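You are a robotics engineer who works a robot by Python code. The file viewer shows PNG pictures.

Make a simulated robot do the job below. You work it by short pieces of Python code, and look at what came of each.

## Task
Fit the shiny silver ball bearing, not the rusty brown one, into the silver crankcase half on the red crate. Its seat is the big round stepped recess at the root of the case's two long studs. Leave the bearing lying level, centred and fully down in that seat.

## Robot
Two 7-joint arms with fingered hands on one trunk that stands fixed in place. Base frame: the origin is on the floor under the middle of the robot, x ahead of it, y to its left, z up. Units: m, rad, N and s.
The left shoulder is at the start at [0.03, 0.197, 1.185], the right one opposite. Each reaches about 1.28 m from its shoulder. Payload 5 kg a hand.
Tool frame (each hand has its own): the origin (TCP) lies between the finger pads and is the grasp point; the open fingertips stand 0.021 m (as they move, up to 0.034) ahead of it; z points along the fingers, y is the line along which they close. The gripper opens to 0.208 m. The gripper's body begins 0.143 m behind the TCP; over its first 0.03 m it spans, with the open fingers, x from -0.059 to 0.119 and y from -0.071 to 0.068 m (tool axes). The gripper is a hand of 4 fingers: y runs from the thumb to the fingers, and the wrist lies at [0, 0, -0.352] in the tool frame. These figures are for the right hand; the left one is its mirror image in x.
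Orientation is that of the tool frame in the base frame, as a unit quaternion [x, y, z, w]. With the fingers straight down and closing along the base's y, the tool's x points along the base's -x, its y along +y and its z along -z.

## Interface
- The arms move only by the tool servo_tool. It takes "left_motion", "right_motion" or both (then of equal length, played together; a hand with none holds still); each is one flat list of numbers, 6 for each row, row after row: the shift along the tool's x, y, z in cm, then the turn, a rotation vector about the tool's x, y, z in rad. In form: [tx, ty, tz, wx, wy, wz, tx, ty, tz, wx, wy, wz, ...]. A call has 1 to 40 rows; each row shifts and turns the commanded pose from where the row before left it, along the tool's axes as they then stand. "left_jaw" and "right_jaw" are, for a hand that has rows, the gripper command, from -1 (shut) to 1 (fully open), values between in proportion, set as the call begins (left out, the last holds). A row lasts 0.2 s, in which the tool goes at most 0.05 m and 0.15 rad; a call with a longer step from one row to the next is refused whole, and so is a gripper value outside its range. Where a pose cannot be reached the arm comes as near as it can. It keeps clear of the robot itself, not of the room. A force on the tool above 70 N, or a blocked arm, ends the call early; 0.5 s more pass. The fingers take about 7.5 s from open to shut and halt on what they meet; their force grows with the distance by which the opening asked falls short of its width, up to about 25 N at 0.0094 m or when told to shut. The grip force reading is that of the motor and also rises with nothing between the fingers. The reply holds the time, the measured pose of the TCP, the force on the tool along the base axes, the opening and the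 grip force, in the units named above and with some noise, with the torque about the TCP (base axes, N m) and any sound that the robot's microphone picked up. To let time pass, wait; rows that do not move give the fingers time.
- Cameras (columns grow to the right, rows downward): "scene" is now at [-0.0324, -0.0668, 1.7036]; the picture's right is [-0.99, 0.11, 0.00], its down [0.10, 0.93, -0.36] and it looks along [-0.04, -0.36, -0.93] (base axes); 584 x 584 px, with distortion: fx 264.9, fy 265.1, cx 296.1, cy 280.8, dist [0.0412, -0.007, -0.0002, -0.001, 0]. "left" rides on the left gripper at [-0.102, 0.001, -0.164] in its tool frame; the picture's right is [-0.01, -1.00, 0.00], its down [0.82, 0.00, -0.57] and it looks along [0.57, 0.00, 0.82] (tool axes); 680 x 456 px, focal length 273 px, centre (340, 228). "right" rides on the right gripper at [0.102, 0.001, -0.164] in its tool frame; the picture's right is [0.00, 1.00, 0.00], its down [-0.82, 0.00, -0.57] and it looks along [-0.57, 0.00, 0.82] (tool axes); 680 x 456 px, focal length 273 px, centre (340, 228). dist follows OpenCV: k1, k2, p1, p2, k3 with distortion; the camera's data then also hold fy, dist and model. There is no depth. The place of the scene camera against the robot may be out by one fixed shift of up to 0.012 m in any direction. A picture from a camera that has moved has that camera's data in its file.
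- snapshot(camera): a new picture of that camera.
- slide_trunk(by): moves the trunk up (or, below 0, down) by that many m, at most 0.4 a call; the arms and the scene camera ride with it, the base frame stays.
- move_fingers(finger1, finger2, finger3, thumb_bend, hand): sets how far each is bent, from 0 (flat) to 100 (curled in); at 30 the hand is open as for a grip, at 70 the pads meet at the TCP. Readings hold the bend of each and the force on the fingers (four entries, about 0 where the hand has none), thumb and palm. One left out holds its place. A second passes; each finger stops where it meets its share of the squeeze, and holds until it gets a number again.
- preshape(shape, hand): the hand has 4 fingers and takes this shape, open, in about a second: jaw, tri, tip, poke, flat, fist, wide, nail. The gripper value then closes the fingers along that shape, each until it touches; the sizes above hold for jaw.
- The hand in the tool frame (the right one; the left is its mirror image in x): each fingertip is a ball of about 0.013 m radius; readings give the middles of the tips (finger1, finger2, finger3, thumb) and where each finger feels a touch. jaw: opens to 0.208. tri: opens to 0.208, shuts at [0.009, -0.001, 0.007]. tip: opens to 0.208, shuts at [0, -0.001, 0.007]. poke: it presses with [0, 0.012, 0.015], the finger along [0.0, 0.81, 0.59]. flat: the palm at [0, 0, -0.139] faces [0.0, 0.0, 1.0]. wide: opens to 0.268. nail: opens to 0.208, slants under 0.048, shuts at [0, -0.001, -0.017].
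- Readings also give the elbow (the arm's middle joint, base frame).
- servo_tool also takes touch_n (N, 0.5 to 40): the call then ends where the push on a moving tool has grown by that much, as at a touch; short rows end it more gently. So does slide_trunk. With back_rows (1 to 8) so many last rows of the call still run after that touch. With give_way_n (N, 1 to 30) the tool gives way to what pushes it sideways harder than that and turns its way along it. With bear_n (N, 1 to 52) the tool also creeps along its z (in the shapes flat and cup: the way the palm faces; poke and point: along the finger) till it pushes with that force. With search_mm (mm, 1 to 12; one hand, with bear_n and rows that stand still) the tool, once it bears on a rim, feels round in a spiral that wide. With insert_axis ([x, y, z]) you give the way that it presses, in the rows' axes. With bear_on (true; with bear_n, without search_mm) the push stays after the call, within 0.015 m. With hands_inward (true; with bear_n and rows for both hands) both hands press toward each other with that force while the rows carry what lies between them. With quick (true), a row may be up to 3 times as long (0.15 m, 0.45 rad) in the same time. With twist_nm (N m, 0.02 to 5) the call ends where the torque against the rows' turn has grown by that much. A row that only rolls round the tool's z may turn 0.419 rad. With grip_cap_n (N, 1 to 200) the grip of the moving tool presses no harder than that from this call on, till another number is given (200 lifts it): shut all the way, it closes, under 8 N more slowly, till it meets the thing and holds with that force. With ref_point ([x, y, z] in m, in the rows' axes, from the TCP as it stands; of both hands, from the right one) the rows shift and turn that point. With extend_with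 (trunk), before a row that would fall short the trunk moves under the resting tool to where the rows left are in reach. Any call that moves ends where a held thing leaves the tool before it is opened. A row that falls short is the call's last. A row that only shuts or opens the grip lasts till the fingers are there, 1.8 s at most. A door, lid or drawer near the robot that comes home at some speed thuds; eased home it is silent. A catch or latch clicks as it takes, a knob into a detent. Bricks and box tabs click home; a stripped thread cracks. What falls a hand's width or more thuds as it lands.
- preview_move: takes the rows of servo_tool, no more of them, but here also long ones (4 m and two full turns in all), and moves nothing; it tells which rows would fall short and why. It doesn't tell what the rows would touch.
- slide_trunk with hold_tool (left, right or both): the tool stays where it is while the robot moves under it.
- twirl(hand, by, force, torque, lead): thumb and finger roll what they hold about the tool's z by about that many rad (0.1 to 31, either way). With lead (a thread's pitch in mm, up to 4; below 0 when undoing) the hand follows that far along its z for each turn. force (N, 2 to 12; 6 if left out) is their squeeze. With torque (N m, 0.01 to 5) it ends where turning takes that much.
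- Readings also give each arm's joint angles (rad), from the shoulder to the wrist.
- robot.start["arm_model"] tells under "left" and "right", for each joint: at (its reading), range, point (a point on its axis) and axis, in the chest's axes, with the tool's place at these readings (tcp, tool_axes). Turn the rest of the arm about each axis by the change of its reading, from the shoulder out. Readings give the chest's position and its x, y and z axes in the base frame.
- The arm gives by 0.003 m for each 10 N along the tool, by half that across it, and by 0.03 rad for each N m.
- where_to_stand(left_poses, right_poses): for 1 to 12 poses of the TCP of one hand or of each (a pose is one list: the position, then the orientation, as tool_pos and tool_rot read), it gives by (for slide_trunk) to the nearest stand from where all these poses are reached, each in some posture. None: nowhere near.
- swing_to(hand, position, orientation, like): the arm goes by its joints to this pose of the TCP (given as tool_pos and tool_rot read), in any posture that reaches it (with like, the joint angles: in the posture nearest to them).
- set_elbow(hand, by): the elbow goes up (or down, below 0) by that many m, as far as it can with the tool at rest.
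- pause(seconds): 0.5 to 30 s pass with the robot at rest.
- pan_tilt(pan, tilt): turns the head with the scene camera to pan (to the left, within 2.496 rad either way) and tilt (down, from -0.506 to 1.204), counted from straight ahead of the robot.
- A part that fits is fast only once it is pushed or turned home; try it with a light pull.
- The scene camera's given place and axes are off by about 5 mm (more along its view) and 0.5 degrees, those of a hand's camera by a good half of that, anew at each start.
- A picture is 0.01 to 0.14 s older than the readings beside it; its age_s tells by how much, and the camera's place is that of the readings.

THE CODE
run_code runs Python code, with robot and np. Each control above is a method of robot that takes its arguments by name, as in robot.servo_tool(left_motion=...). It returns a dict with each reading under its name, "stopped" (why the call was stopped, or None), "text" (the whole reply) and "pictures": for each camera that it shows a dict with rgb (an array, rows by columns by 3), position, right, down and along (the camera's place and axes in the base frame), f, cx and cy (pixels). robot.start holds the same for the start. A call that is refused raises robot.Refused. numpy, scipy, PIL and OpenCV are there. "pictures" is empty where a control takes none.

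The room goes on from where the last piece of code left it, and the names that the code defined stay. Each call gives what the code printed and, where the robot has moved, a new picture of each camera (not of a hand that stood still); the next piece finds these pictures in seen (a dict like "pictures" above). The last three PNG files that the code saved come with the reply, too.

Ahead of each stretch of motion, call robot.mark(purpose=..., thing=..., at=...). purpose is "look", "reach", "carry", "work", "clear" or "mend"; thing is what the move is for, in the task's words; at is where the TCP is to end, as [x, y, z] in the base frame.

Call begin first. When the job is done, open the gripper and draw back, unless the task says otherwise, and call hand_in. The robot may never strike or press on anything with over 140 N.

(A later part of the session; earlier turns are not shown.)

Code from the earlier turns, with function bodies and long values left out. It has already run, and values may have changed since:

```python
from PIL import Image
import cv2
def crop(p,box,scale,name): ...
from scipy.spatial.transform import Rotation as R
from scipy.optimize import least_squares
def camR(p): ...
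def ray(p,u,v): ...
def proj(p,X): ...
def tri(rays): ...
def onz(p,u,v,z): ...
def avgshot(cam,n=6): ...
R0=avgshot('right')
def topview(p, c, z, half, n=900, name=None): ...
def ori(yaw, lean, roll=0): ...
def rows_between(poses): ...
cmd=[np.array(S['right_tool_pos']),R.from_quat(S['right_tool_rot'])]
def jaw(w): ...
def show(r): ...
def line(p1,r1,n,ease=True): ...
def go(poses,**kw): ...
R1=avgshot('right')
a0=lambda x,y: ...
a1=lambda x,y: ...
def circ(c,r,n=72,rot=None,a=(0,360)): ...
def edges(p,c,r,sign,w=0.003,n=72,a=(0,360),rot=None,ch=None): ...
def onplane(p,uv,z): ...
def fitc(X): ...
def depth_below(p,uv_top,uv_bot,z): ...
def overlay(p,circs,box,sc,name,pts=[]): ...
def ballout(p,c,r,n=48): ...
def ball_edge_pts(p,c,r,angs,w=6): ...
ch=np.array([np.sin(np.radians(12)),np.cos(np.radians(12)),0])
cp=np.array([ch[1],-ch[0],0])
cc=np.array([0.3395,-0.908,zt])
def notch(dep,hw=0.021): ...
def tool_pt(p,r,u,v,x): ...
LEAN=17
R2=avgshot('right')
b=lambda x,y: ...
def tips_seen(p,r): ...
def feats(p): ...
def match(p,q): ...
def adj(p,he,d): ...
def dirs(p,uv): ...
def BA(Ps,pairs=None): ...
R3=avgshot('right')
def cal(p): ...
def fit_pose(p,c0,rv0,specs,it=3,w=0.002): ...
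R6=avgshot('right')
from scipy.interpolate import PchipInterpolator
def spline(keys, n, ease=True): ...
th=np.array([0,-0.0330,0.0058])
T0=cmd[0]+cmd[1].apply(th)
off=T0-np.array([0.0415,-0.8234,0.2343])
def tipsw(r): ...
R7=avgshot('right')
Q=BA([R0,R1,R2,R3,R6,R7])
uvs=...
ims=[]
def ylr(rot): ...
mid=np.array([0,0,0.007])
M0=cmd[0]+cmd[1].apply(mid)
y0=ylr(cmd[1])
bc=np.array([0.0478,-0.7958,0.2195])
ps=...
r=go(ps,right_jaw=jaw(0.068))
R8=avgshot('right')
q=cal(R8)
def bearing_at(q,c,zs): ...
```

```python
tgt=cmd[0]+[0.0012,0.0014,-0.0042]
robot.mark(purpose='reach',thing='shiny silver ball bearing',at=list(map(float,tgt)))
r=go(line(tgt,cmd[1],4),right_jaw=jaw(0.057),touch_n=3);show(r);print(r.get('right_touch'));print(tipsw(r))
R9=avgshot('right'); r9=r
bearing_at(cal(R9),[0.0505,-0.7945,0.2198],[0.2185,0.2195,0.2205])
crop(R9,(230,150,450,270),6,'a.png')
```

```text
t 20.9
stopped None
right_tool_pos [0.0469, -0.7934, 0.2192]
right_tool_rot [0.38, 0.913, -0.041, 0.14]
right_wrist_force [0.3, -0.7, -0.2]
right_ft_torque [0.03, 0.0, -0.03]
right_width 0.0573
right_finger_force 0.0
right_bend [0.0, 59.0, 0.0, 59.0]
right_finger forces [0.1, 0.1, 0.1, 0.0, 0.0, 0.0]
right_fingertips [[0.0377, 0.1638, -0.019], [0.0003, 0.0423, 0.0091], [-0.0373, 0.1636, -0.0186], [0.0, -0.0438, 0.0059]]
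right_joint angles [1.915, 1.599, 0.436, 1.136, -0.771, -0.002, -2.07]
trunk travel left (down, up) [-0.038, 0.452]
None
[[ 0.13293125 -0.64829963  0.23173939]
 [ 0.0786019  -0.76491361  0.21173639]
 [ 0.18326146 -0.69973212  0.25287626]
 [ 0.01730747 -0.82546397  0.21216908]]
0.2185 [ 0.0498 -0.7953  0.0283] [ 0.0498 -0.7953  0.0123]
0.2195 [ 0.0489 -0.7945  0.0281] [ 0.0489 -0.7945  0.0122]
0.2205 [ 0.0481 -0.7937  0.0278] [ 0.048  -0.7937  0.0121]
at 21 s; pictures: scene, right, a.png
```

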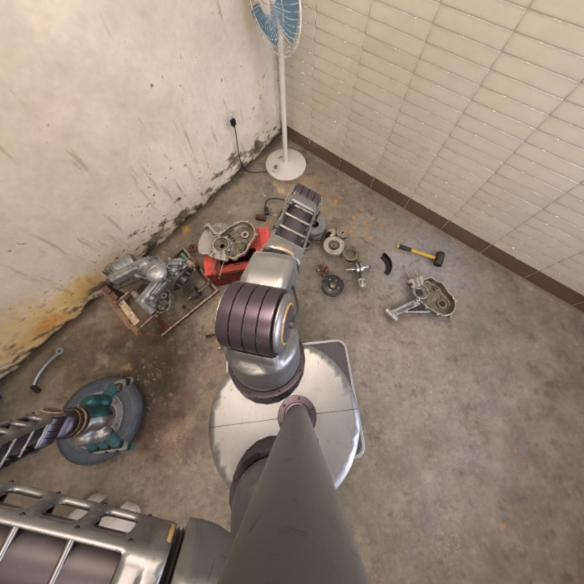

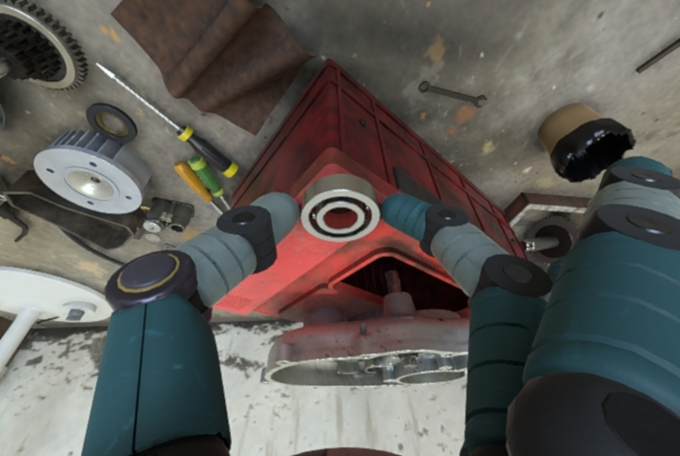

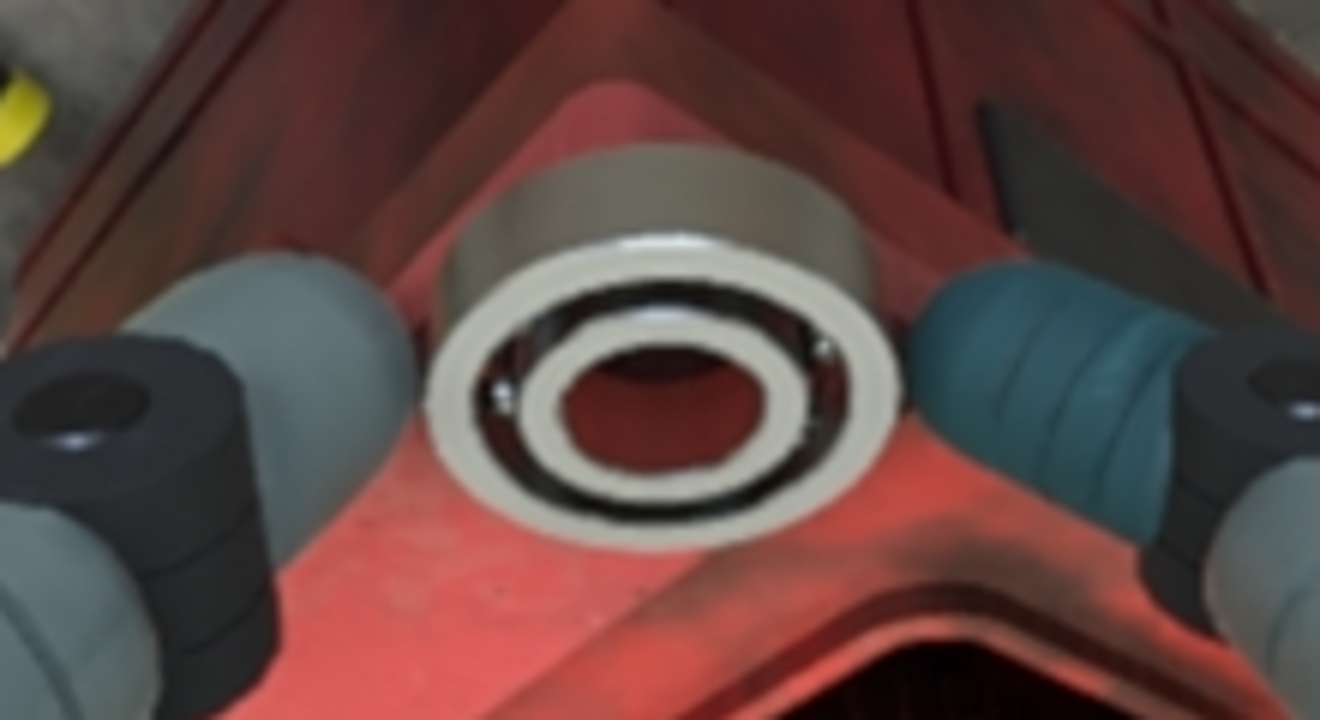

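```python
robot.mark(purpose='reach',thing='shiny silver ball bearing',at=list(map(float,cmd[0])))
r=go([tuple(cmd)]*5,right_jaw=-1,grip_cap_n=14);show(r);print(r.get('right_touch'))
R10=avgshot('right',3); r10=r
crop(R10,(230,150,450,270),6,'a.png')
if r['right_width']>0.049:
    tgt=cmd[0]+[0.001,-0.001,0.016]
    robot.mark(purpose='carry',thing='shiny silver ball bearing',at=list(map(float,tgt)))
    r=go(line(tgt,cmd[1],5));show(r);print(r.get('right_touch'))
    R11=avgshot('right'); r11=r
    crop(R11,(230,150,450,270),6,'b.png')
```

```text
t 22.5
stopped None
right_tool_pos [0.0465, -0.7934, 0.2202]
right_tool_rot [0.38, 0.913, -0.041, 0.141]
right_wrist_force [0.7, 0.3, 0.3]
right_ft_torque [0.07, -0.11, 0.04]
right_width 0.0498
right_finger_force 14.6
right_bend [16.0, 61.0, 16.0, 60.0]
right_finger forces [0.0, 14.2, 0.0, 0.1, 11.5, 0.0]
right_fingertips [[0.0371, 0.1374, 0.0011], [0.0003, 0.0376, 0.0076], [-0.0364, 0.1375, 0.0013], [0.0002, -0.0395, 0.0057]]
right_joint angles [1.918, 1.6, 0.442, 1.138, -0.775, 0.002, -2.073]
trunk travel left (down, up) [-0.038, 0.452]
[None, [0.0001, 0.0301, 0.0099], None, [-0.001, -0.0269, 0.006]]
t 24.0
stopped None
right_tool_pos [0.0476, -0.7929, 0.2348]
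right_tool_rot [0.38, 0.913, -0.041, 0.14]
right_wrist_force [0.1, 0.3, -2.4]
right_ft_torque [0.0, 0.02, -0.01]
right_width 0.0494
right_finger_force 14.3
right_bend [16.0, 61.0, 16.0, 60.0]
right_finger forces [0.1, 12.1, 0.0, 0.1, 12.1, 0.0]
right_fingertips [[0.0373, 0.1362, 0.003], [0.0003, 0.0376, 0.0076], [-0.0372, 0.1359, 0.0013], [0.0002, -0.0395, 0.0057]]
right_joint angles [1.902, 1.552, 0.403, 1.194, -0.754, -0.028, -2.047]
trunk travel left (down, up) [-0.038, 0.452]
[None, [0.0012, 0.0266, 0.0078], None, [-0.0004, -0.0272, 0.0061]]
at 24 s; pictures: scene, right, a.png, b.png
```

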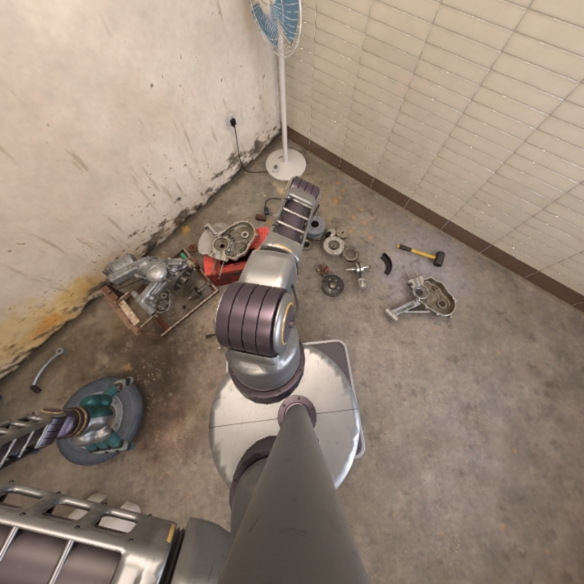

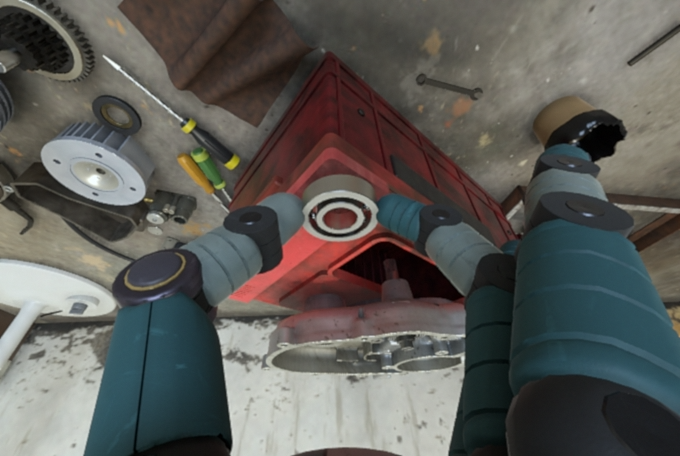

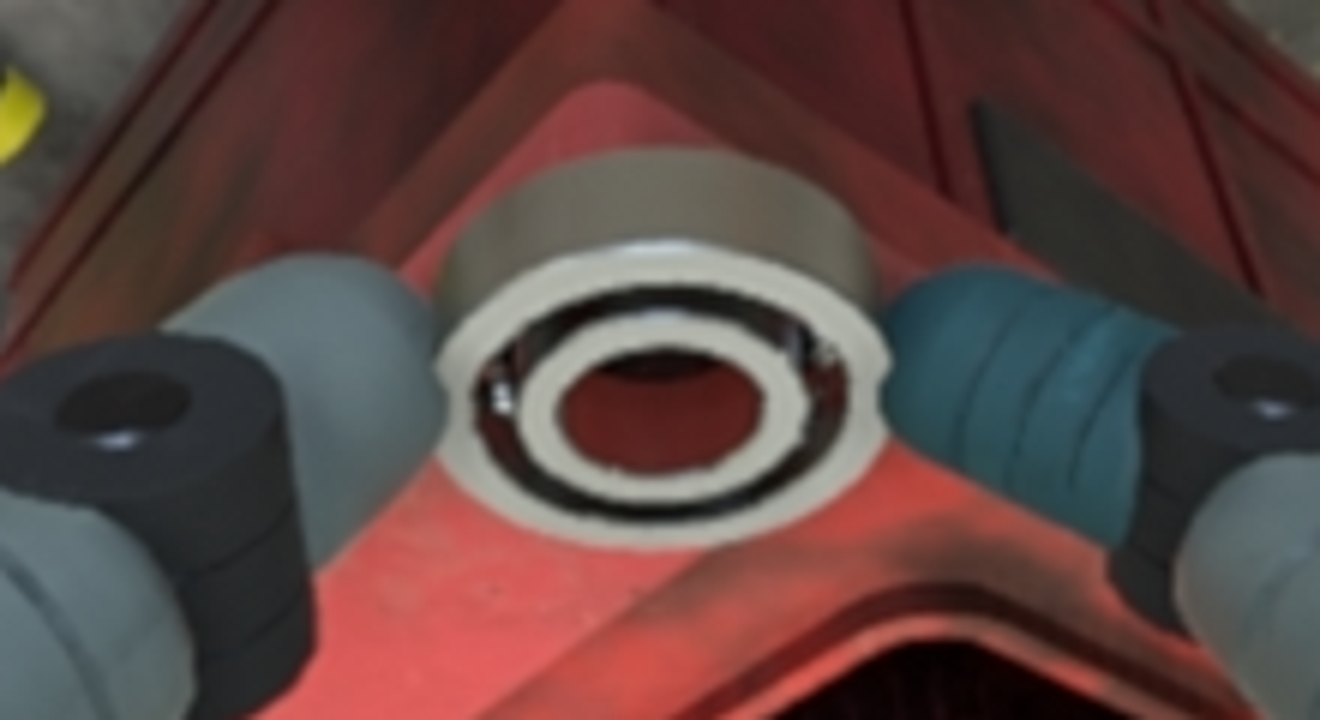

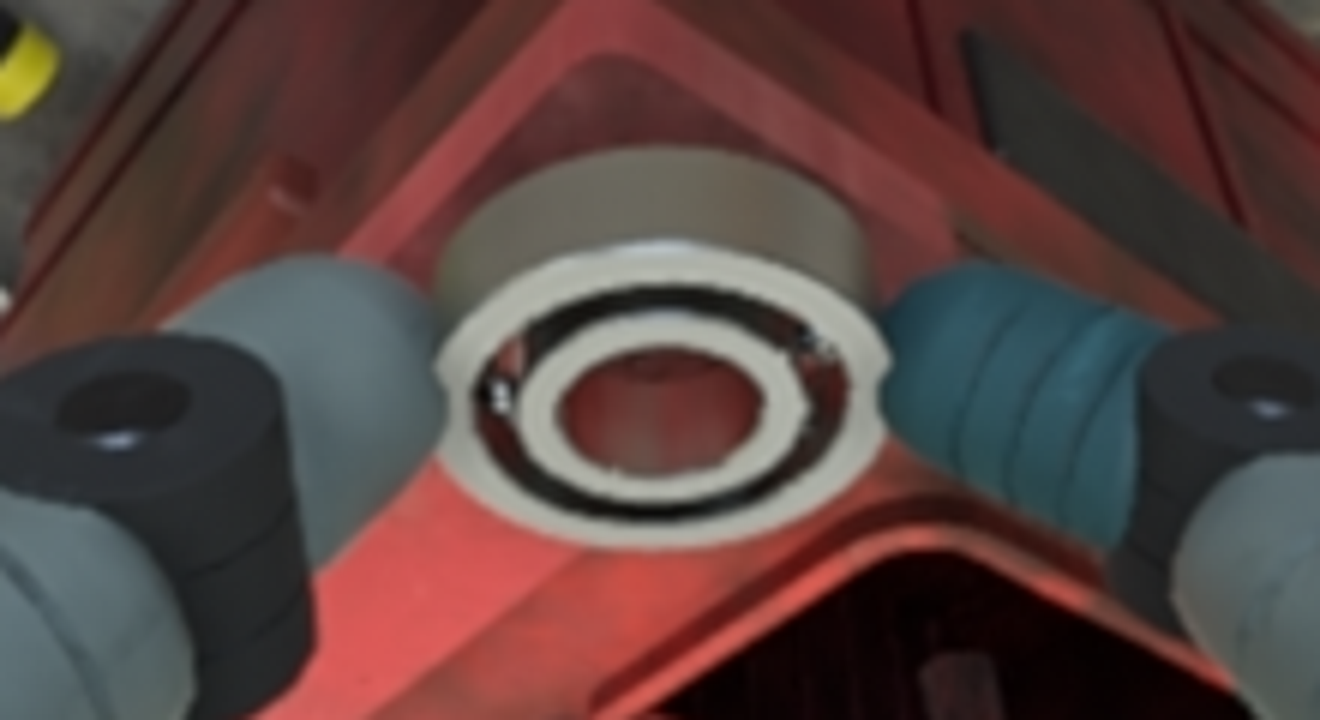

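```python
M0=cmd[0]+cmd[1].apply(mid)
T=cc+0.010*ch
ps=spline([(0,*M0,-45,LEAN,-1.8,*mid),(0.3,0.075,-0.800,0.325,-38,LEAN,-1.8,*mid),(0.65,0.21,-0.845,0.36,-23,LEAN,-1.5,*mid),(1,T[0],T[1],0.345,-12,LEAN,-1,*mid)],22)
pv=robot.preview_move(right_motion=rows_between(ps+[(ps[-1][0]-[0,0,0.07],ps[-1][1])]));print(pv['text'])
if 'every row is in reach' in pv['text']:
    robot.mark(purpose='carry',thing='shiny silver ball bearing',at=list(map(float,ps[-1][0])))
    r=go(ps);show(r);print(r.get('right_touch'));print(tipsw(r),cmd[0])
    R12=avgshot('right'); r12=r
    crop(R12,(230,90,490,270),5,'a.png')
```

```text
every row is in reach
right fingertips at the last pose, as now bent (base frame): [[0.333, -0.757, 0.27], [0.349, -0.862, 0.274], [0.402, -0.772, 0.292], [0.332, -0.937, 0.275]]
t 28.9
stopped None
right_tool_pos [0.3388, -0.8982, 0.3505]
right_tool_rot [0.106, 0.983, -0.008, 0.148]
right_wrist_force [-0.5, 0.0, -1.5]
right_ft_torque [0.1, 0.01, 0.01]
right_width 0.0498
right_finger_force 13.6
right_bend [16.0, 61.0, 16.0, 60.0]
right_finger forces [0.1, 12.0, 0.1, 0.1, 12.1, 0.0]
right_fingertips [[0.0373, 0.1362, 0.003], [0.0003, 0.0376, 0.0076], [-0.0372, 0.1359, 0.0013], [0.0002, -0.0395, 0.0057]]
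right_joint angles [1.593, 1.504, 0.668, 0.895, -0.796, 0.469, -2.417]
trunk travel left (down, up) [-0.038, 0.452]
[None, [0.0012, 0.0274, 0.0082], None, [-0.0011, -0.0261, 0.0063]]
[[ 0.33356237 -0.75753232  0.33884231]
 [ 0.34864822 -0.86174652  0.3437349 ]
 [ 0.40256673 -0.77310229  0.36227741]
 [ 0.33193355 -0.93703425  0.34437359]] [ 0.33955295 -0.89790729  0.35169311]
at 29 s; pictures: scene, right, a.png
```

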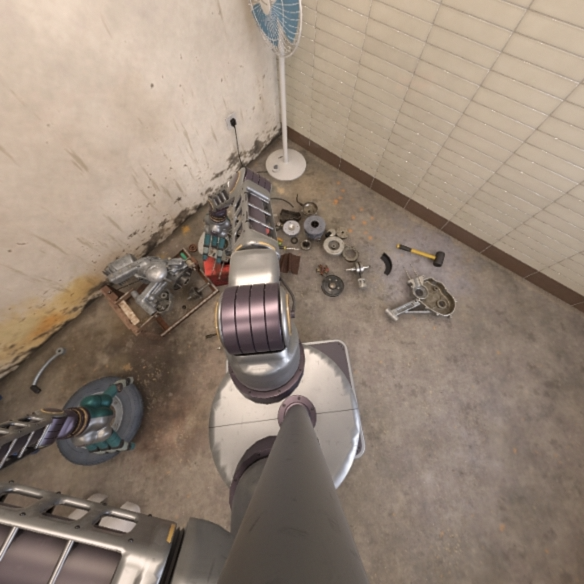

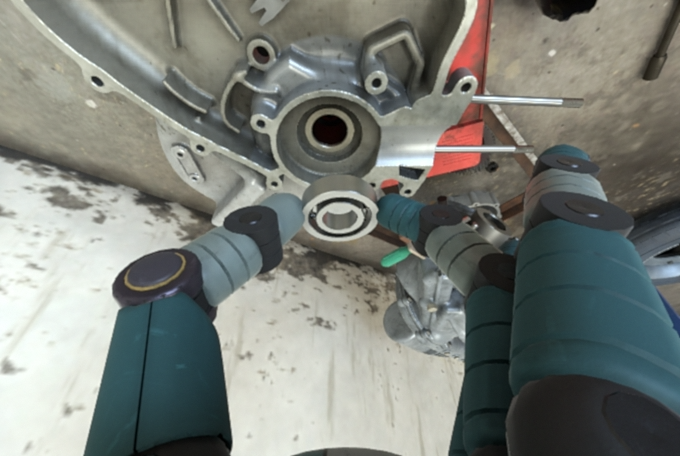

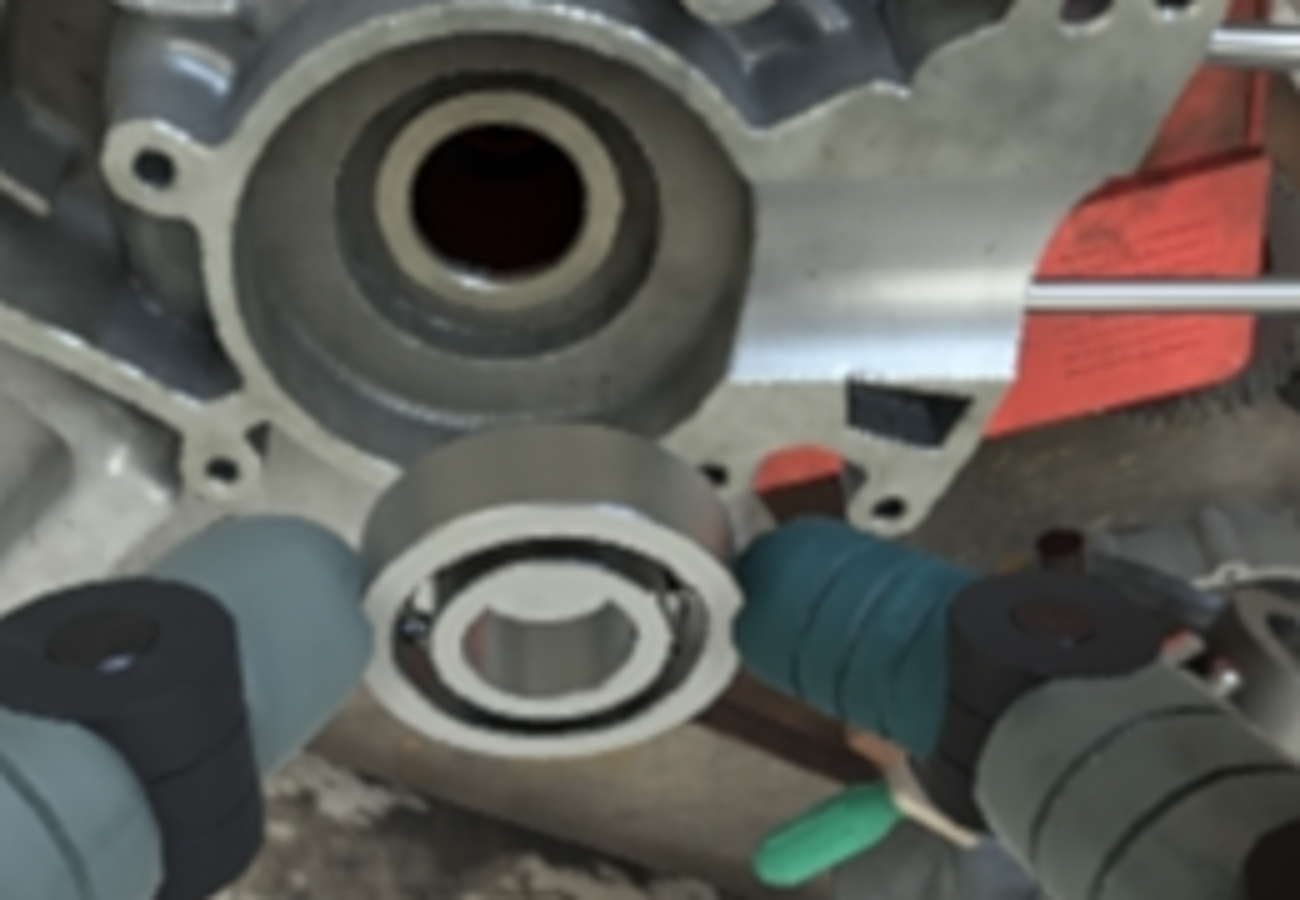

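```python
q=cal(R12); q0=Q[0]; q1=Q[1]
a12=lambda x,y:(230+x/5,90+y/5)
for p_,q_,s_ in [((203,345),(143,322),(153,168)),((793,689),(888,544),(889,508)),((633,635),(700,512),(712,474))]:
    print(tri([ray(q0,*a0(*p_)),ray(q1,*a1(*q_)),ray(q,*a12(*s_))]))
for z in [0.278,0.281,0.284]:
    for p in (q0,q1,q):
        c=onz(p,*proj(R0 if p is q0 else R1,[0.3395,-0.908,0.279])[0],z) if p is not q else onz(q,*a12(492,292),z)
        for k in range(3):
            s=fitc(onplane(p,edges(p,c,0.045,1,w=0.0035,a=(115,320)),z)); c[:2]=s[0][:2]
        print(z,'rim',s[0].round(4))
crop(R12,(262,84,452,200),7,'a.png')
im=topview(q,[0.34,-0.89],0.281,0.08,n=1120,name='b.png')
```

```text
(array([ 0.29827356, -0.95122986,  0.27740147]), [np.float64(0.0011069571132925299), np.float64(0.0003404924981890783), np.float64(0.001401732859578898)])
(array([ 0.39854265, -0.84011548,  0.27830235]), [np.float64(0.0004754693879588086), np.float64(0.0011782069390831253), np.float64(0.0013689267267880073)])
(array([ 0.38143409, -0.87354389,  0.27818432]), [np.float64(0.0007947801442471489), np.float64(0.0007716647975809023), np.float64(0.0013688398535665724)])
0.278 rim [ 0.3319 -0.9047  0.0443]
0.278 rim [ 0.3312 -0.9045  0.044 ]
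0.278 rim [ 0.3322 -0.9026  0.0445]
0.281 rim [ 0.3291 -0.9037  0.044 ]
0.281 rim [ 0.3238 -0.9023  0.0434]
0.281 rim [ 0.3301 -0.9021  0.0439]
0.284 rim [ 0.3264 -0.9027  0.0436]
0.284 rim [ 0.3162 -0.9002  0.0428]
0.284 rim [ 0.3281 -0.9015  0.0432]
at 29 s; pictures: a.png, b.png
```

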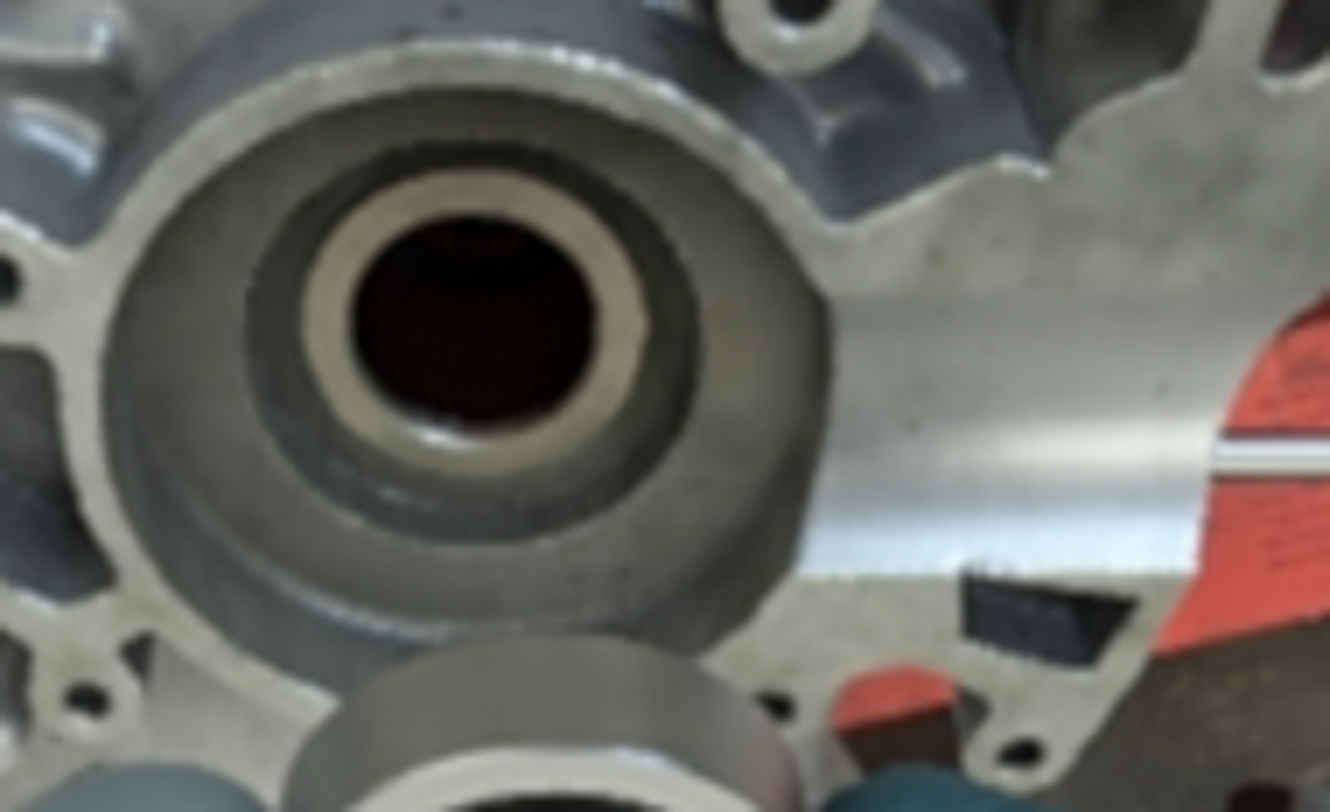

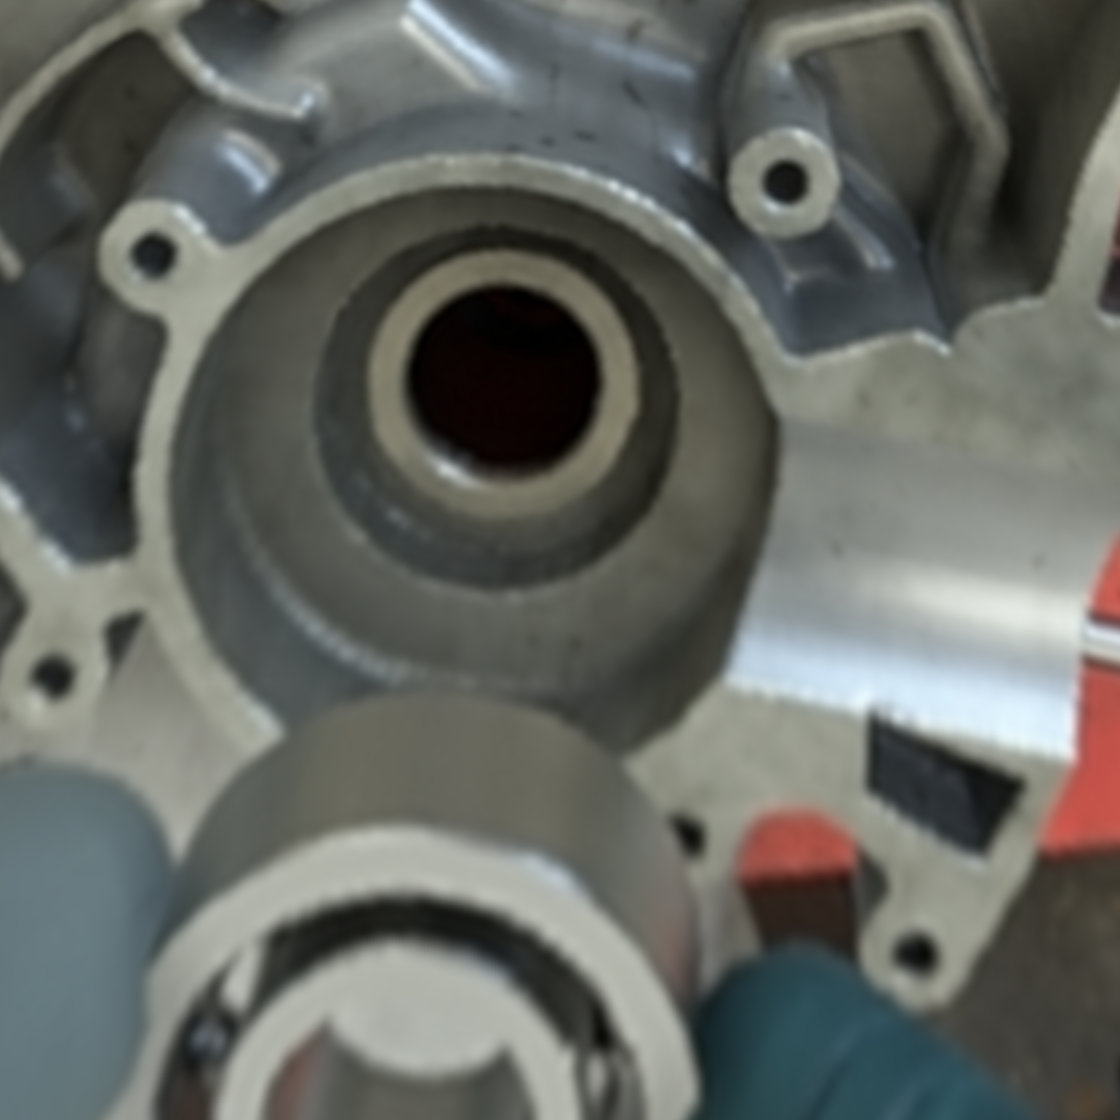

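```python
zt=0.2778; cc=np.array([0.3323,-0.9026,zt])
b7=lambda x,y:(262+x/7,84+y/7)
def fit_rz(p,cc,r0,z0,sg,a=(0,360),w=0.002):
    for k in range(3):
        E=edges(p,[cc[0],cc[1],z0],r0,sg,w=w,a=a)
        s=least_squares(lambda x:np.linalg.norm(onplane(p,E,x[1])[:,:2]-cc[:2],axis=1)-x[0],[r0,z0],loss='cauchy',f_scale=0.0003,x_scale=0.001);r0,z0=s.x
    return round(r0*1000,2),round((z0-cc[2])*1000,2),round(np.median(abs(s.fun))*1000,2),fitc(onplane(p,E,z0))[0].round(4)
print('seat edge',fit_rz(q,cc,0.029,zt-0.018,1))
print('ring outer',fit_rz(q,cc,0.022,zt-0.025,-1))
print('hole',fit_rz(q,cc,0.0155,zt-0.025,1))
# groove
for x,y in [(828,297),(797,575),(1197,575),(1330,290),(1150,655)]:
    X=onz(q,*b7(x,y),zt)-cc; print('groove corner',(X@ch*1000).round(1),(X@cp*1000).round(1))
A=onz(q,*b7(1197,575),zt);Bp=onz(q,*a12(1140,172),zt);nrm=np.cross(Bp-A,[0,0,1]);print((Bp-cc)@ch,(Bp-cc)@cp)
for x,y in [(1203,520),(1210,480),(1222,425),(1243,375),(1268,340),(1300,315)]:
    o,d=ray(q,*b7(x,y));X=o+d*((A-o)@nrm)/(d@nrm)-cc;print('profile',(X@cp*1000).round(1),(X[2]*1000).round(1))
SP=[(0.0282,-1,(110,230)),(0.0282,-1,(-70,50)),(0.0122,1,(-100,80)),(0.0172,-1,(0,360)),(0.0225,1,(0,360))]
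c12,rv12,e=fit_pose(q,onz(q,*a12(550,645),0.351),[0,0],SP);print(c12,np.degrees(rv12),e)
Rt=R.from_quat(r12['right_tool_rot']);bt=Rt.inv().apply(c12-r12['right_tool_pos']);print('bearing top in tool',bt)
print(tool_pt(q,r12,*a12(103,637),0.017),tool_pt(q,r12,*a12(1055,617),0.015))
```

```text
seat edge (np.float64(29.12), np.float64(-19.11), np.float64(0.08), array([ 0.3323, -0.9027,  0.0291]))
ring outer (np.float64(22.09), np.float64(-25.45), np.float64(0.07), array([ 0.3323, -0.9026,  0.0221]))
hole (np.float64(16.15), np.float64(-25.81), np.float64(0.07), array([ 0.3323, -0.9026,  0.0161]))
groove corner 40.9 -19.8
groove corner 41.3 19.7
groove corner 93.6 20.8
groove corner 98.2 -19.7
groove corner 90.7 34.3
0.10270509978698654 -0.020529433856661092
profile 16.4 -5.7
profile 12.8 -9.3
profile 7.5 -13.6
profile 1.3 -15.3
profile -4.4 -14.1
profile -10.1 -10.4
[ 0.34329081 -0.89739668  0.34865623] [-0.89309312  1.1679225 ] 0.0002624405897112582
bearing top in tool [-0.00348754  0.00170327  0.00302459]
[ 0.017      -0.05067569 -0.02647592] [ 0.015       0.0634061  -0.01969979]
at 29 s; pictures: none, as the robot has not moved
```

```python
tgt=cmd[0]+[-0.0064,0.0076,0.2905-0.3441]
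robot.mark(purpose='carry',thing='shiny silver ball bearing',at=list(map(float,tgt)))
r=go(line(tgt,ori(-12,LEAN,-1.8),8));show(r);print(r.get('right_touch'));print(tipsw(r),cmd[0])
R13=avgshot('right'); r13=r
q=cal(R13)
def rim_at(q,zs,a=(120,300),c0=None):
    for z in zs:
        c=onz(q,*proj(q,cc if c0 is None else c0)[0],z)
        for k in range(3):
            s=fitc(onplane(q,edges(q,c,0.0445,1,w=0.003,a=a),z)); c[:2]=s[0][:2]
        print(z,'rim',s[0].round(4),round(s[1],5))
Rt=R.from_quat(r['right_tool_rot'])
c13,rv13,e=fit_pose(q,r['right_tool_pos']+Rt.apply(bt),[0,0],SP);print(c13,np.degrees(rv13),e)
overlay(q,[(circ(cc,0.0445),(255,0,0)),(circ(c13,0.0282),(0,255,0))],(230,130,460,280),6,'a.png')
```

```text
t 31.6
stopped None
right_tool_pos [0.3332, -0.8908, 0.2978]
right_tool_rot [0.106, 0.984, 0.0, 0.146]
right_wrist_force [-0.1, -0.6, -1.1]
right_ft_torque [0.03, -0.03, 0.0]
right_width 0.0498
right_finger_force 14.0
right_bend [16.0, 61.0, 16.0, 60.0]
right_finger forces [0.0, 12.1, 0.0, 0.0, 12.1, 0.1]
right_fingertips [[0.0373, 0.1362, 0.003], [0.0003, 0.0376, 0.0076], [-0.0372, 0.1359, 0.0013], [0.0002, -0.0395, 0.0057]]
right_joint angles [1.564, 1.648, 0.73, 0.686, -0.768, 0.539, -2.548]
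trunk travel left (down, up) [-0.038, 0.452]
[None, [0.0016, 0.0271, 0.0081], None, [-0.0018, -0.0267, 0.0066]]
[[ 0.32757718 -0.7499762   0.28843137]
 [ 0.34293877 -0.85421678  0.29160047]
 [ 0.39668025 -0.76574564  0.31143833]
 [ 0.32641609 -0.92954767  0.29106377]] [ 0.33315295 -0.89030729  0.29809311]
[ 0.33731117 -0.89150554  0.29454572] [-0.18770889  0.48375798] 0.0002684102428230327
at 32 s; pictures: scene, right, a.png
```

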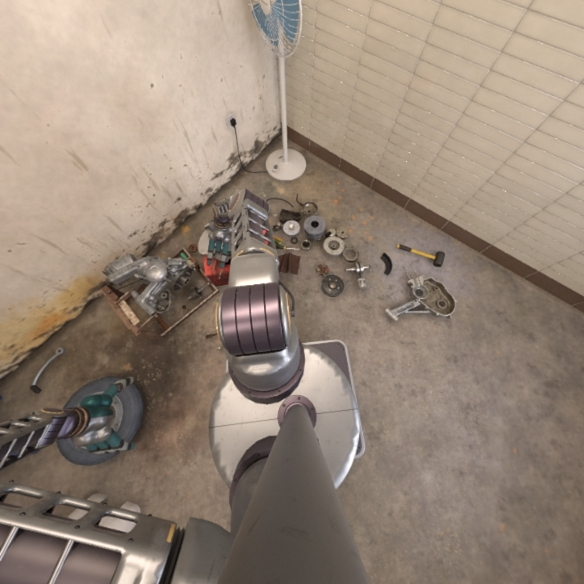

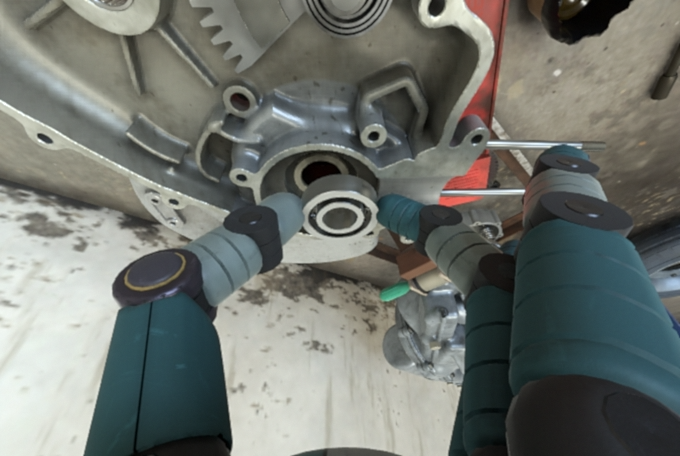

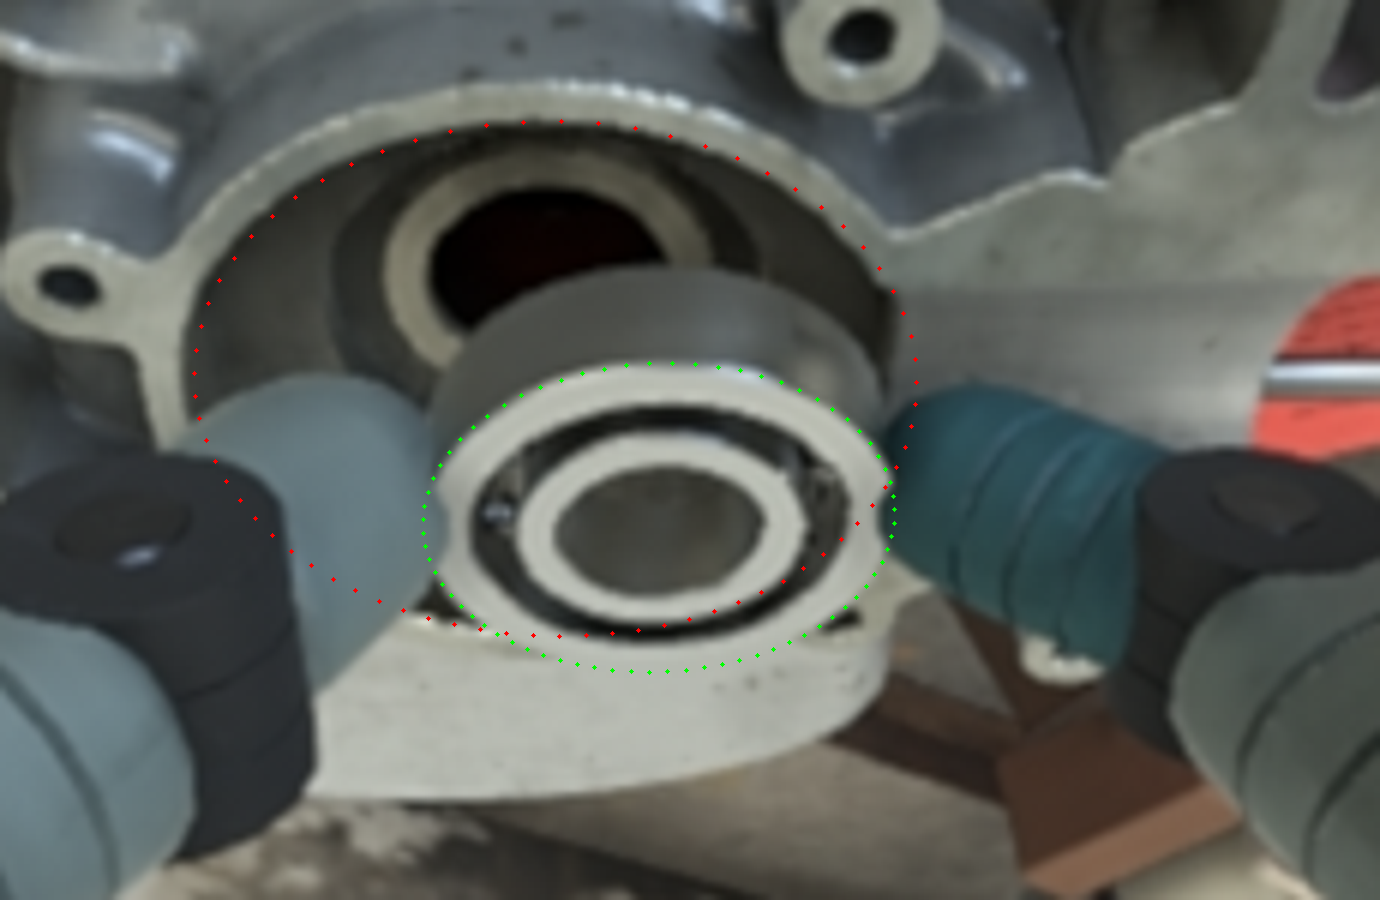

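```python
tgt=cmd[0]-0.001*cp+[0,0,-0.022]
robot.mark(purpose='carry',thing='shiny silver ball bearing',at=list(map(float,tgt)))
r=go(line(tgt,cmd[1],12,ease=False),touch_n=3);show(r);print(r.get('right_touch'));print(tipsw(r),cmd[0])
R14=avgshot('right'); r14=r
q=cal(R14)
Rt=R.from_quat(r['right_tool_rot'])
c14,rv14,e=fit_pose(q,r['right_tool_pos']+Rt.apply(bt),[0,0],SP);print(c14,np.degrees(rv14),e)
rim_at(q,[zt],a=(115,255))
overlay(q,[(circ(cc,0.0445),(255,0,0)),(circ(c14,0.0282),(0,255,0))],(230,130,460,280),6,'a.png')
```

```text
t 33.6
stopped stopped in row 8 (right hand): the force on the tool changed by as much as was asked; the commanded pose now lies on the row's line, as far along as the tool got
right_tool_pos [0.3323, -0.8903, 0.2874]
right_tool_rot [0.106, 0.984, 0.001, 0.146]
right_wrist_force [0.9, 0.2, -0.7]
right_ft_torque [0.07, 0.02, 0.0]
right_width 0.0498
right_finger_force 13.7
right_bend [16.0, 61.0, 16.0, 60.0]
right_finger forces [0.0, 13.1, 0.0, 0.0, 12.4, 0.1]
right_fingertips [[0.0373, 0.1362, 0.003], [0.0003, 0.0376, 0.0076], [-0.0372, 0.1359, 0.0013], [0.0002, -0.0395, 0.0057]]
right_joint angles [1.55, 1.682, 0.749, 0.625, -0.756, 0.562, -2.587]
trunk travel left (down, up) [-0.039, 0.451]
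[None, [0.0011, 0.0275, 0.0086], None, [-0.0017, -0.0275, 0.0059]]
[[ 0.32663804 -0.74945969  0.27830711]
 [ 0.3420294  -0.85370182  0.28127448]
 [ 0.39574085 -0.76525419  0.30129767]
 [ 0.32552883 -0.92903632  0.28058615]] [ 0.3323 -0.8903  0.2874]
[ 0.33764094 -0.89048281  0.2873233 ] [-0.68942741  0.44305159] 0.00019278088601375372
0.2778 rim [ 0.3352 -0.9036  0.0458] 0.0001
at 34 s; pictures: scene, right, a.png
```

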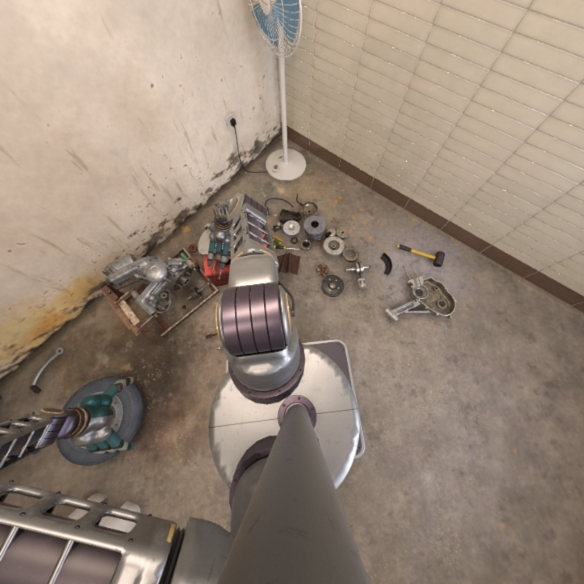

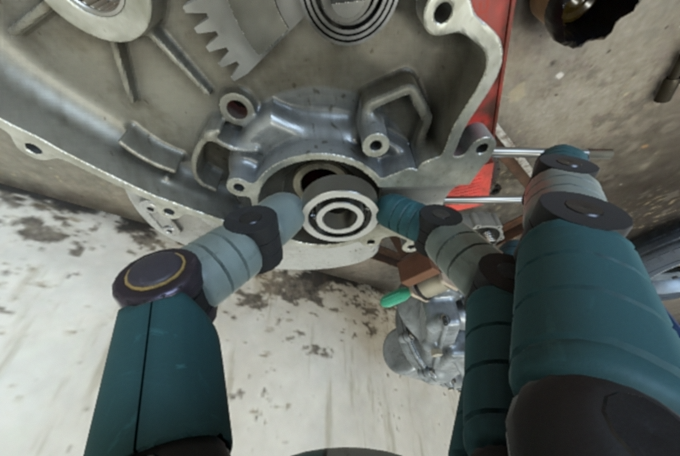

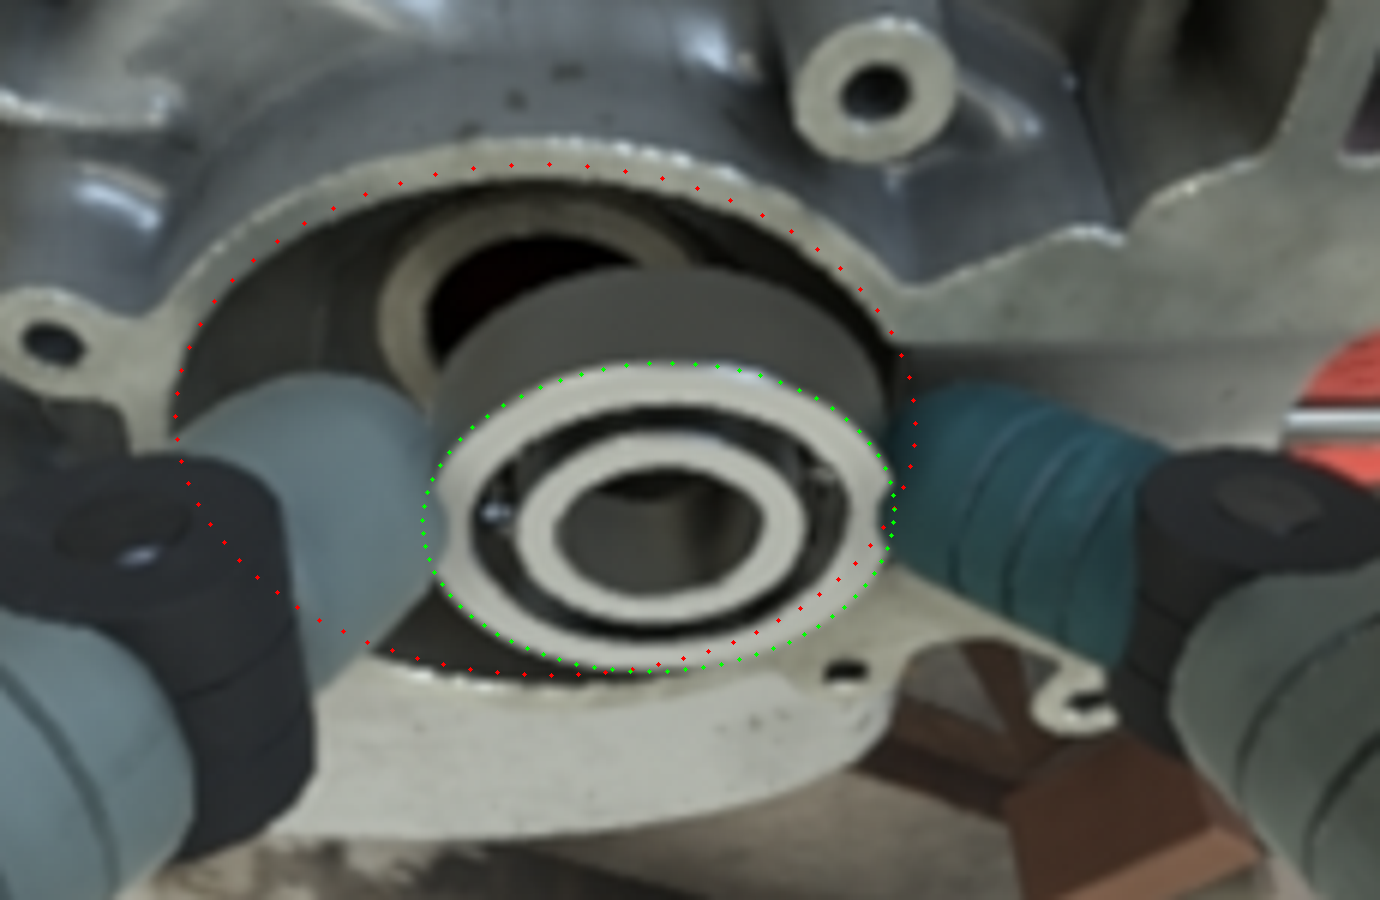

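```python
r=robot.pause(seconds=0.6);print([ (k,r[k]) for k in r if k.startswith('right') and ('force' in k or 'torque' in k or 'touch' in k or 'pos' in k)])
Q2=BA([R0,R1,R12,R13,R14])
for p,a in zip(Q2[2:],[(115,320),(115,255),(115,255)]): rim_at(p,[0.277,0.279,0.281],a=a)
```

```text
[('right_tool_pos', [0.3321, -0.8894, 0.2866]), ('right_wrist_force', [0.2, 0.8, -1.4]), ('right_mean force', [0.11, -0.2, -0.43]), ('right_ft_torque', [0.05, -0.01, 0.0]), ('right_finger_force', 13.9), ('right_finger forces', [0.0, 13.2, 0.0, 0.0, 12.4, 0.0]), ('right_touch', [None, [0.0006, 0.0277, 0.0087], None, [-0.0003, -0.0272, 0.0064]])]
{(0, 1): 234, (0, 2): 157, (0, 3): 145, (0, 4): 134, (1, 2): 124, (1, 3): 109, (1, 4): 118, (2, 3): 507, (2, 4): 419, (3, 4): 754}
[[-0.4 -0.5  0.9  4.3  3.   0.3]
 [-0.6  0.3  0.   0.8  1.8 -1. ]
 [ 0.8 -0.2 -0.   1.4 -0.3  1.6]
 [-0.4 -0.6  0.6 -2.  -1.2  0.9]
 [ 0.2  0.9  0.8 -0.1 -0.2 -1.3]
 [-0.  -0.4 -1.4  0.3  1.4 -0.2]] 0.2256751589729643
0.277 rim [ 0.334  -0.9051  0.0454] 0.00011
0.279 rim [ 0.3326 -0.9048  0.0449] 0.00013
0.281 rim [ 0.3312 -0.9044  0.0445] 9e-05
0.277 rim [ 0.3349 -0.9053  0.0458] 5e-05
0.279 rim [ 0.3329 -0.9048  0.0452] 0.0001
0.281 rim [ 0.331  -0.9042  0.0446] 8e-05
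0.277 rim [ 0.3354 -0.9054  0.0462] 6e-05
0.279 rim [ 0.3333 -0.9048  0.0455] 0.0001
0.281 rim [ 0.3311 -0.9042  0.0447] 5e-05
at 34 s; pictures: scene
```

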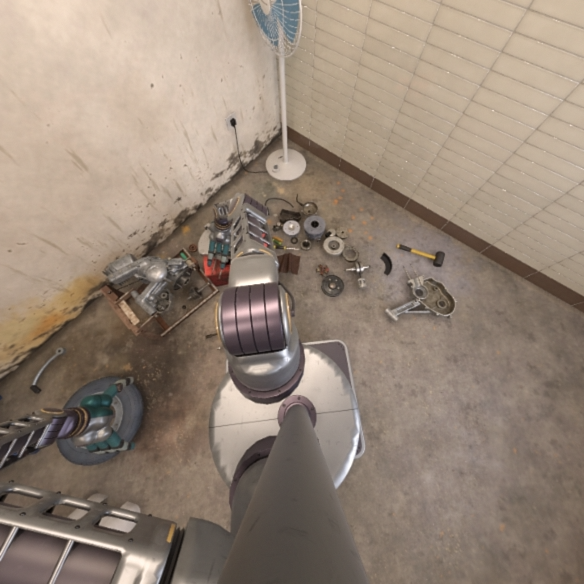

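```python
zt=0.2803; cc=np.array([0.3317,-0.9042,zt])
cmd[0],cmd[1]=np.array([0.3322,-0.8899,0.2868]),ori(-12.3,LEAN,-1.8)
tgt=cmd[0]+0.0012*ch+[0,0,0.0005]
robot.mark(purpose='carry',thing='shiny silver ball bearing',at=list(map(float,tgt)))
ps=line(tgt,cmd[1],2);ps+=[ps[-1]]*2
r=go(ps,right_jaw=jaw(0.057));print(r['text']);print(tipsw(r),cmd[0])
R15=avgshot('right'); r15=r
q=cal(R15)
overlay(q,[(circ(cc,0.0445),(255,0,0))],(230,130,460,280),6,'a.png')
```

```text
t: 36.2
left_tool_pos: [0.6501, -0.0463, 0.5151]
left_tool_rot: [0.0, 1.0, 0.001, -0.001]
left_wrist_force: [0.3, 0.8, -1.1]
left_mean force: [-0.06, 0.07, 0.07]
left_ft_torque: [-0.02, -0.01, 0.01]
left_width: 0.208
left_finger_force: 0.1
left_shape: jaw
left_bend: [30.0, 30.0, 30.0, 30.0]
left_finger forces: [0.0, 0.1, 0.1, 0.0, 0.0, 0.0]
left_fingertips: [[-0.0366, 0.1168, 0.0084], [-0.0009, 0.1165, 0.0079], [0.0369, 0.1168, 0.0078], [0.0003, -0.1197, 0.0056]]
left_joint angles: [-0.442, 1.442, -0.335, 1.492, 0.026, 0.347, 1.922]
left_elbow: [0.4702, 0.0207, 1.2704]
right_tool_pos: [0.3326, -0.8873, 0.2888]
right_tool_rot: [0.106, 0.983, 0.0, 0.146]
right_wrist_force: [-0.6, -0.5, 1.4]
right_mean force: [0.22, 0.07, 0.07]
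right_ft_torque: [0.03, -0.02, 0.02]
right_width: 0.0563
right_finger_force: 0.0
right_shape: tip
right_bend: [9.0, 59.0, 6.0, 59.0]
right_finger forces: [0.0, 0.1, 0.0, 0.0, 0.1, 0.1]
right_fingertips: [[0.0368, 0.1476, -0.0061], [0.0004, 0.0417, 0.0085], [-0.0378, 0.154, -0.0097], [0.0008, -0.0429, 0.0062]]
right_joint angles: [1.553, 1.674, 0.742, 0.644, -0.759, 0.55, -2.574]
right_elbow: [0.0677, -0.6128, 0.9463]
right joints allow a turn about the tool's z of: [6.283, -0.524]
trunk travel left (down, up): [-0.039, 0.451]
chest position: [0.0046, -0.0053, 1.1839]
chest axes: [[1.0, 0.0, -0.003], [0.0, 1.0, 0.0035], [0.003, -0.0035, 1.0]]
head pan, tilt: [-1.677, 1.201]
[[ 0.3272406  -0.73515382  0.28863828]
 [ 0.34336891 -0.84671811  0.28184004]
 [ 0.39727896 -0.74435063  0.31372068]
 [ 0.32468327 -0.92926005  0.28130535]] [ 0.33244949 -0.88872622  0.2873    ]
at 36 s; pictures: scene, right, a.png
```

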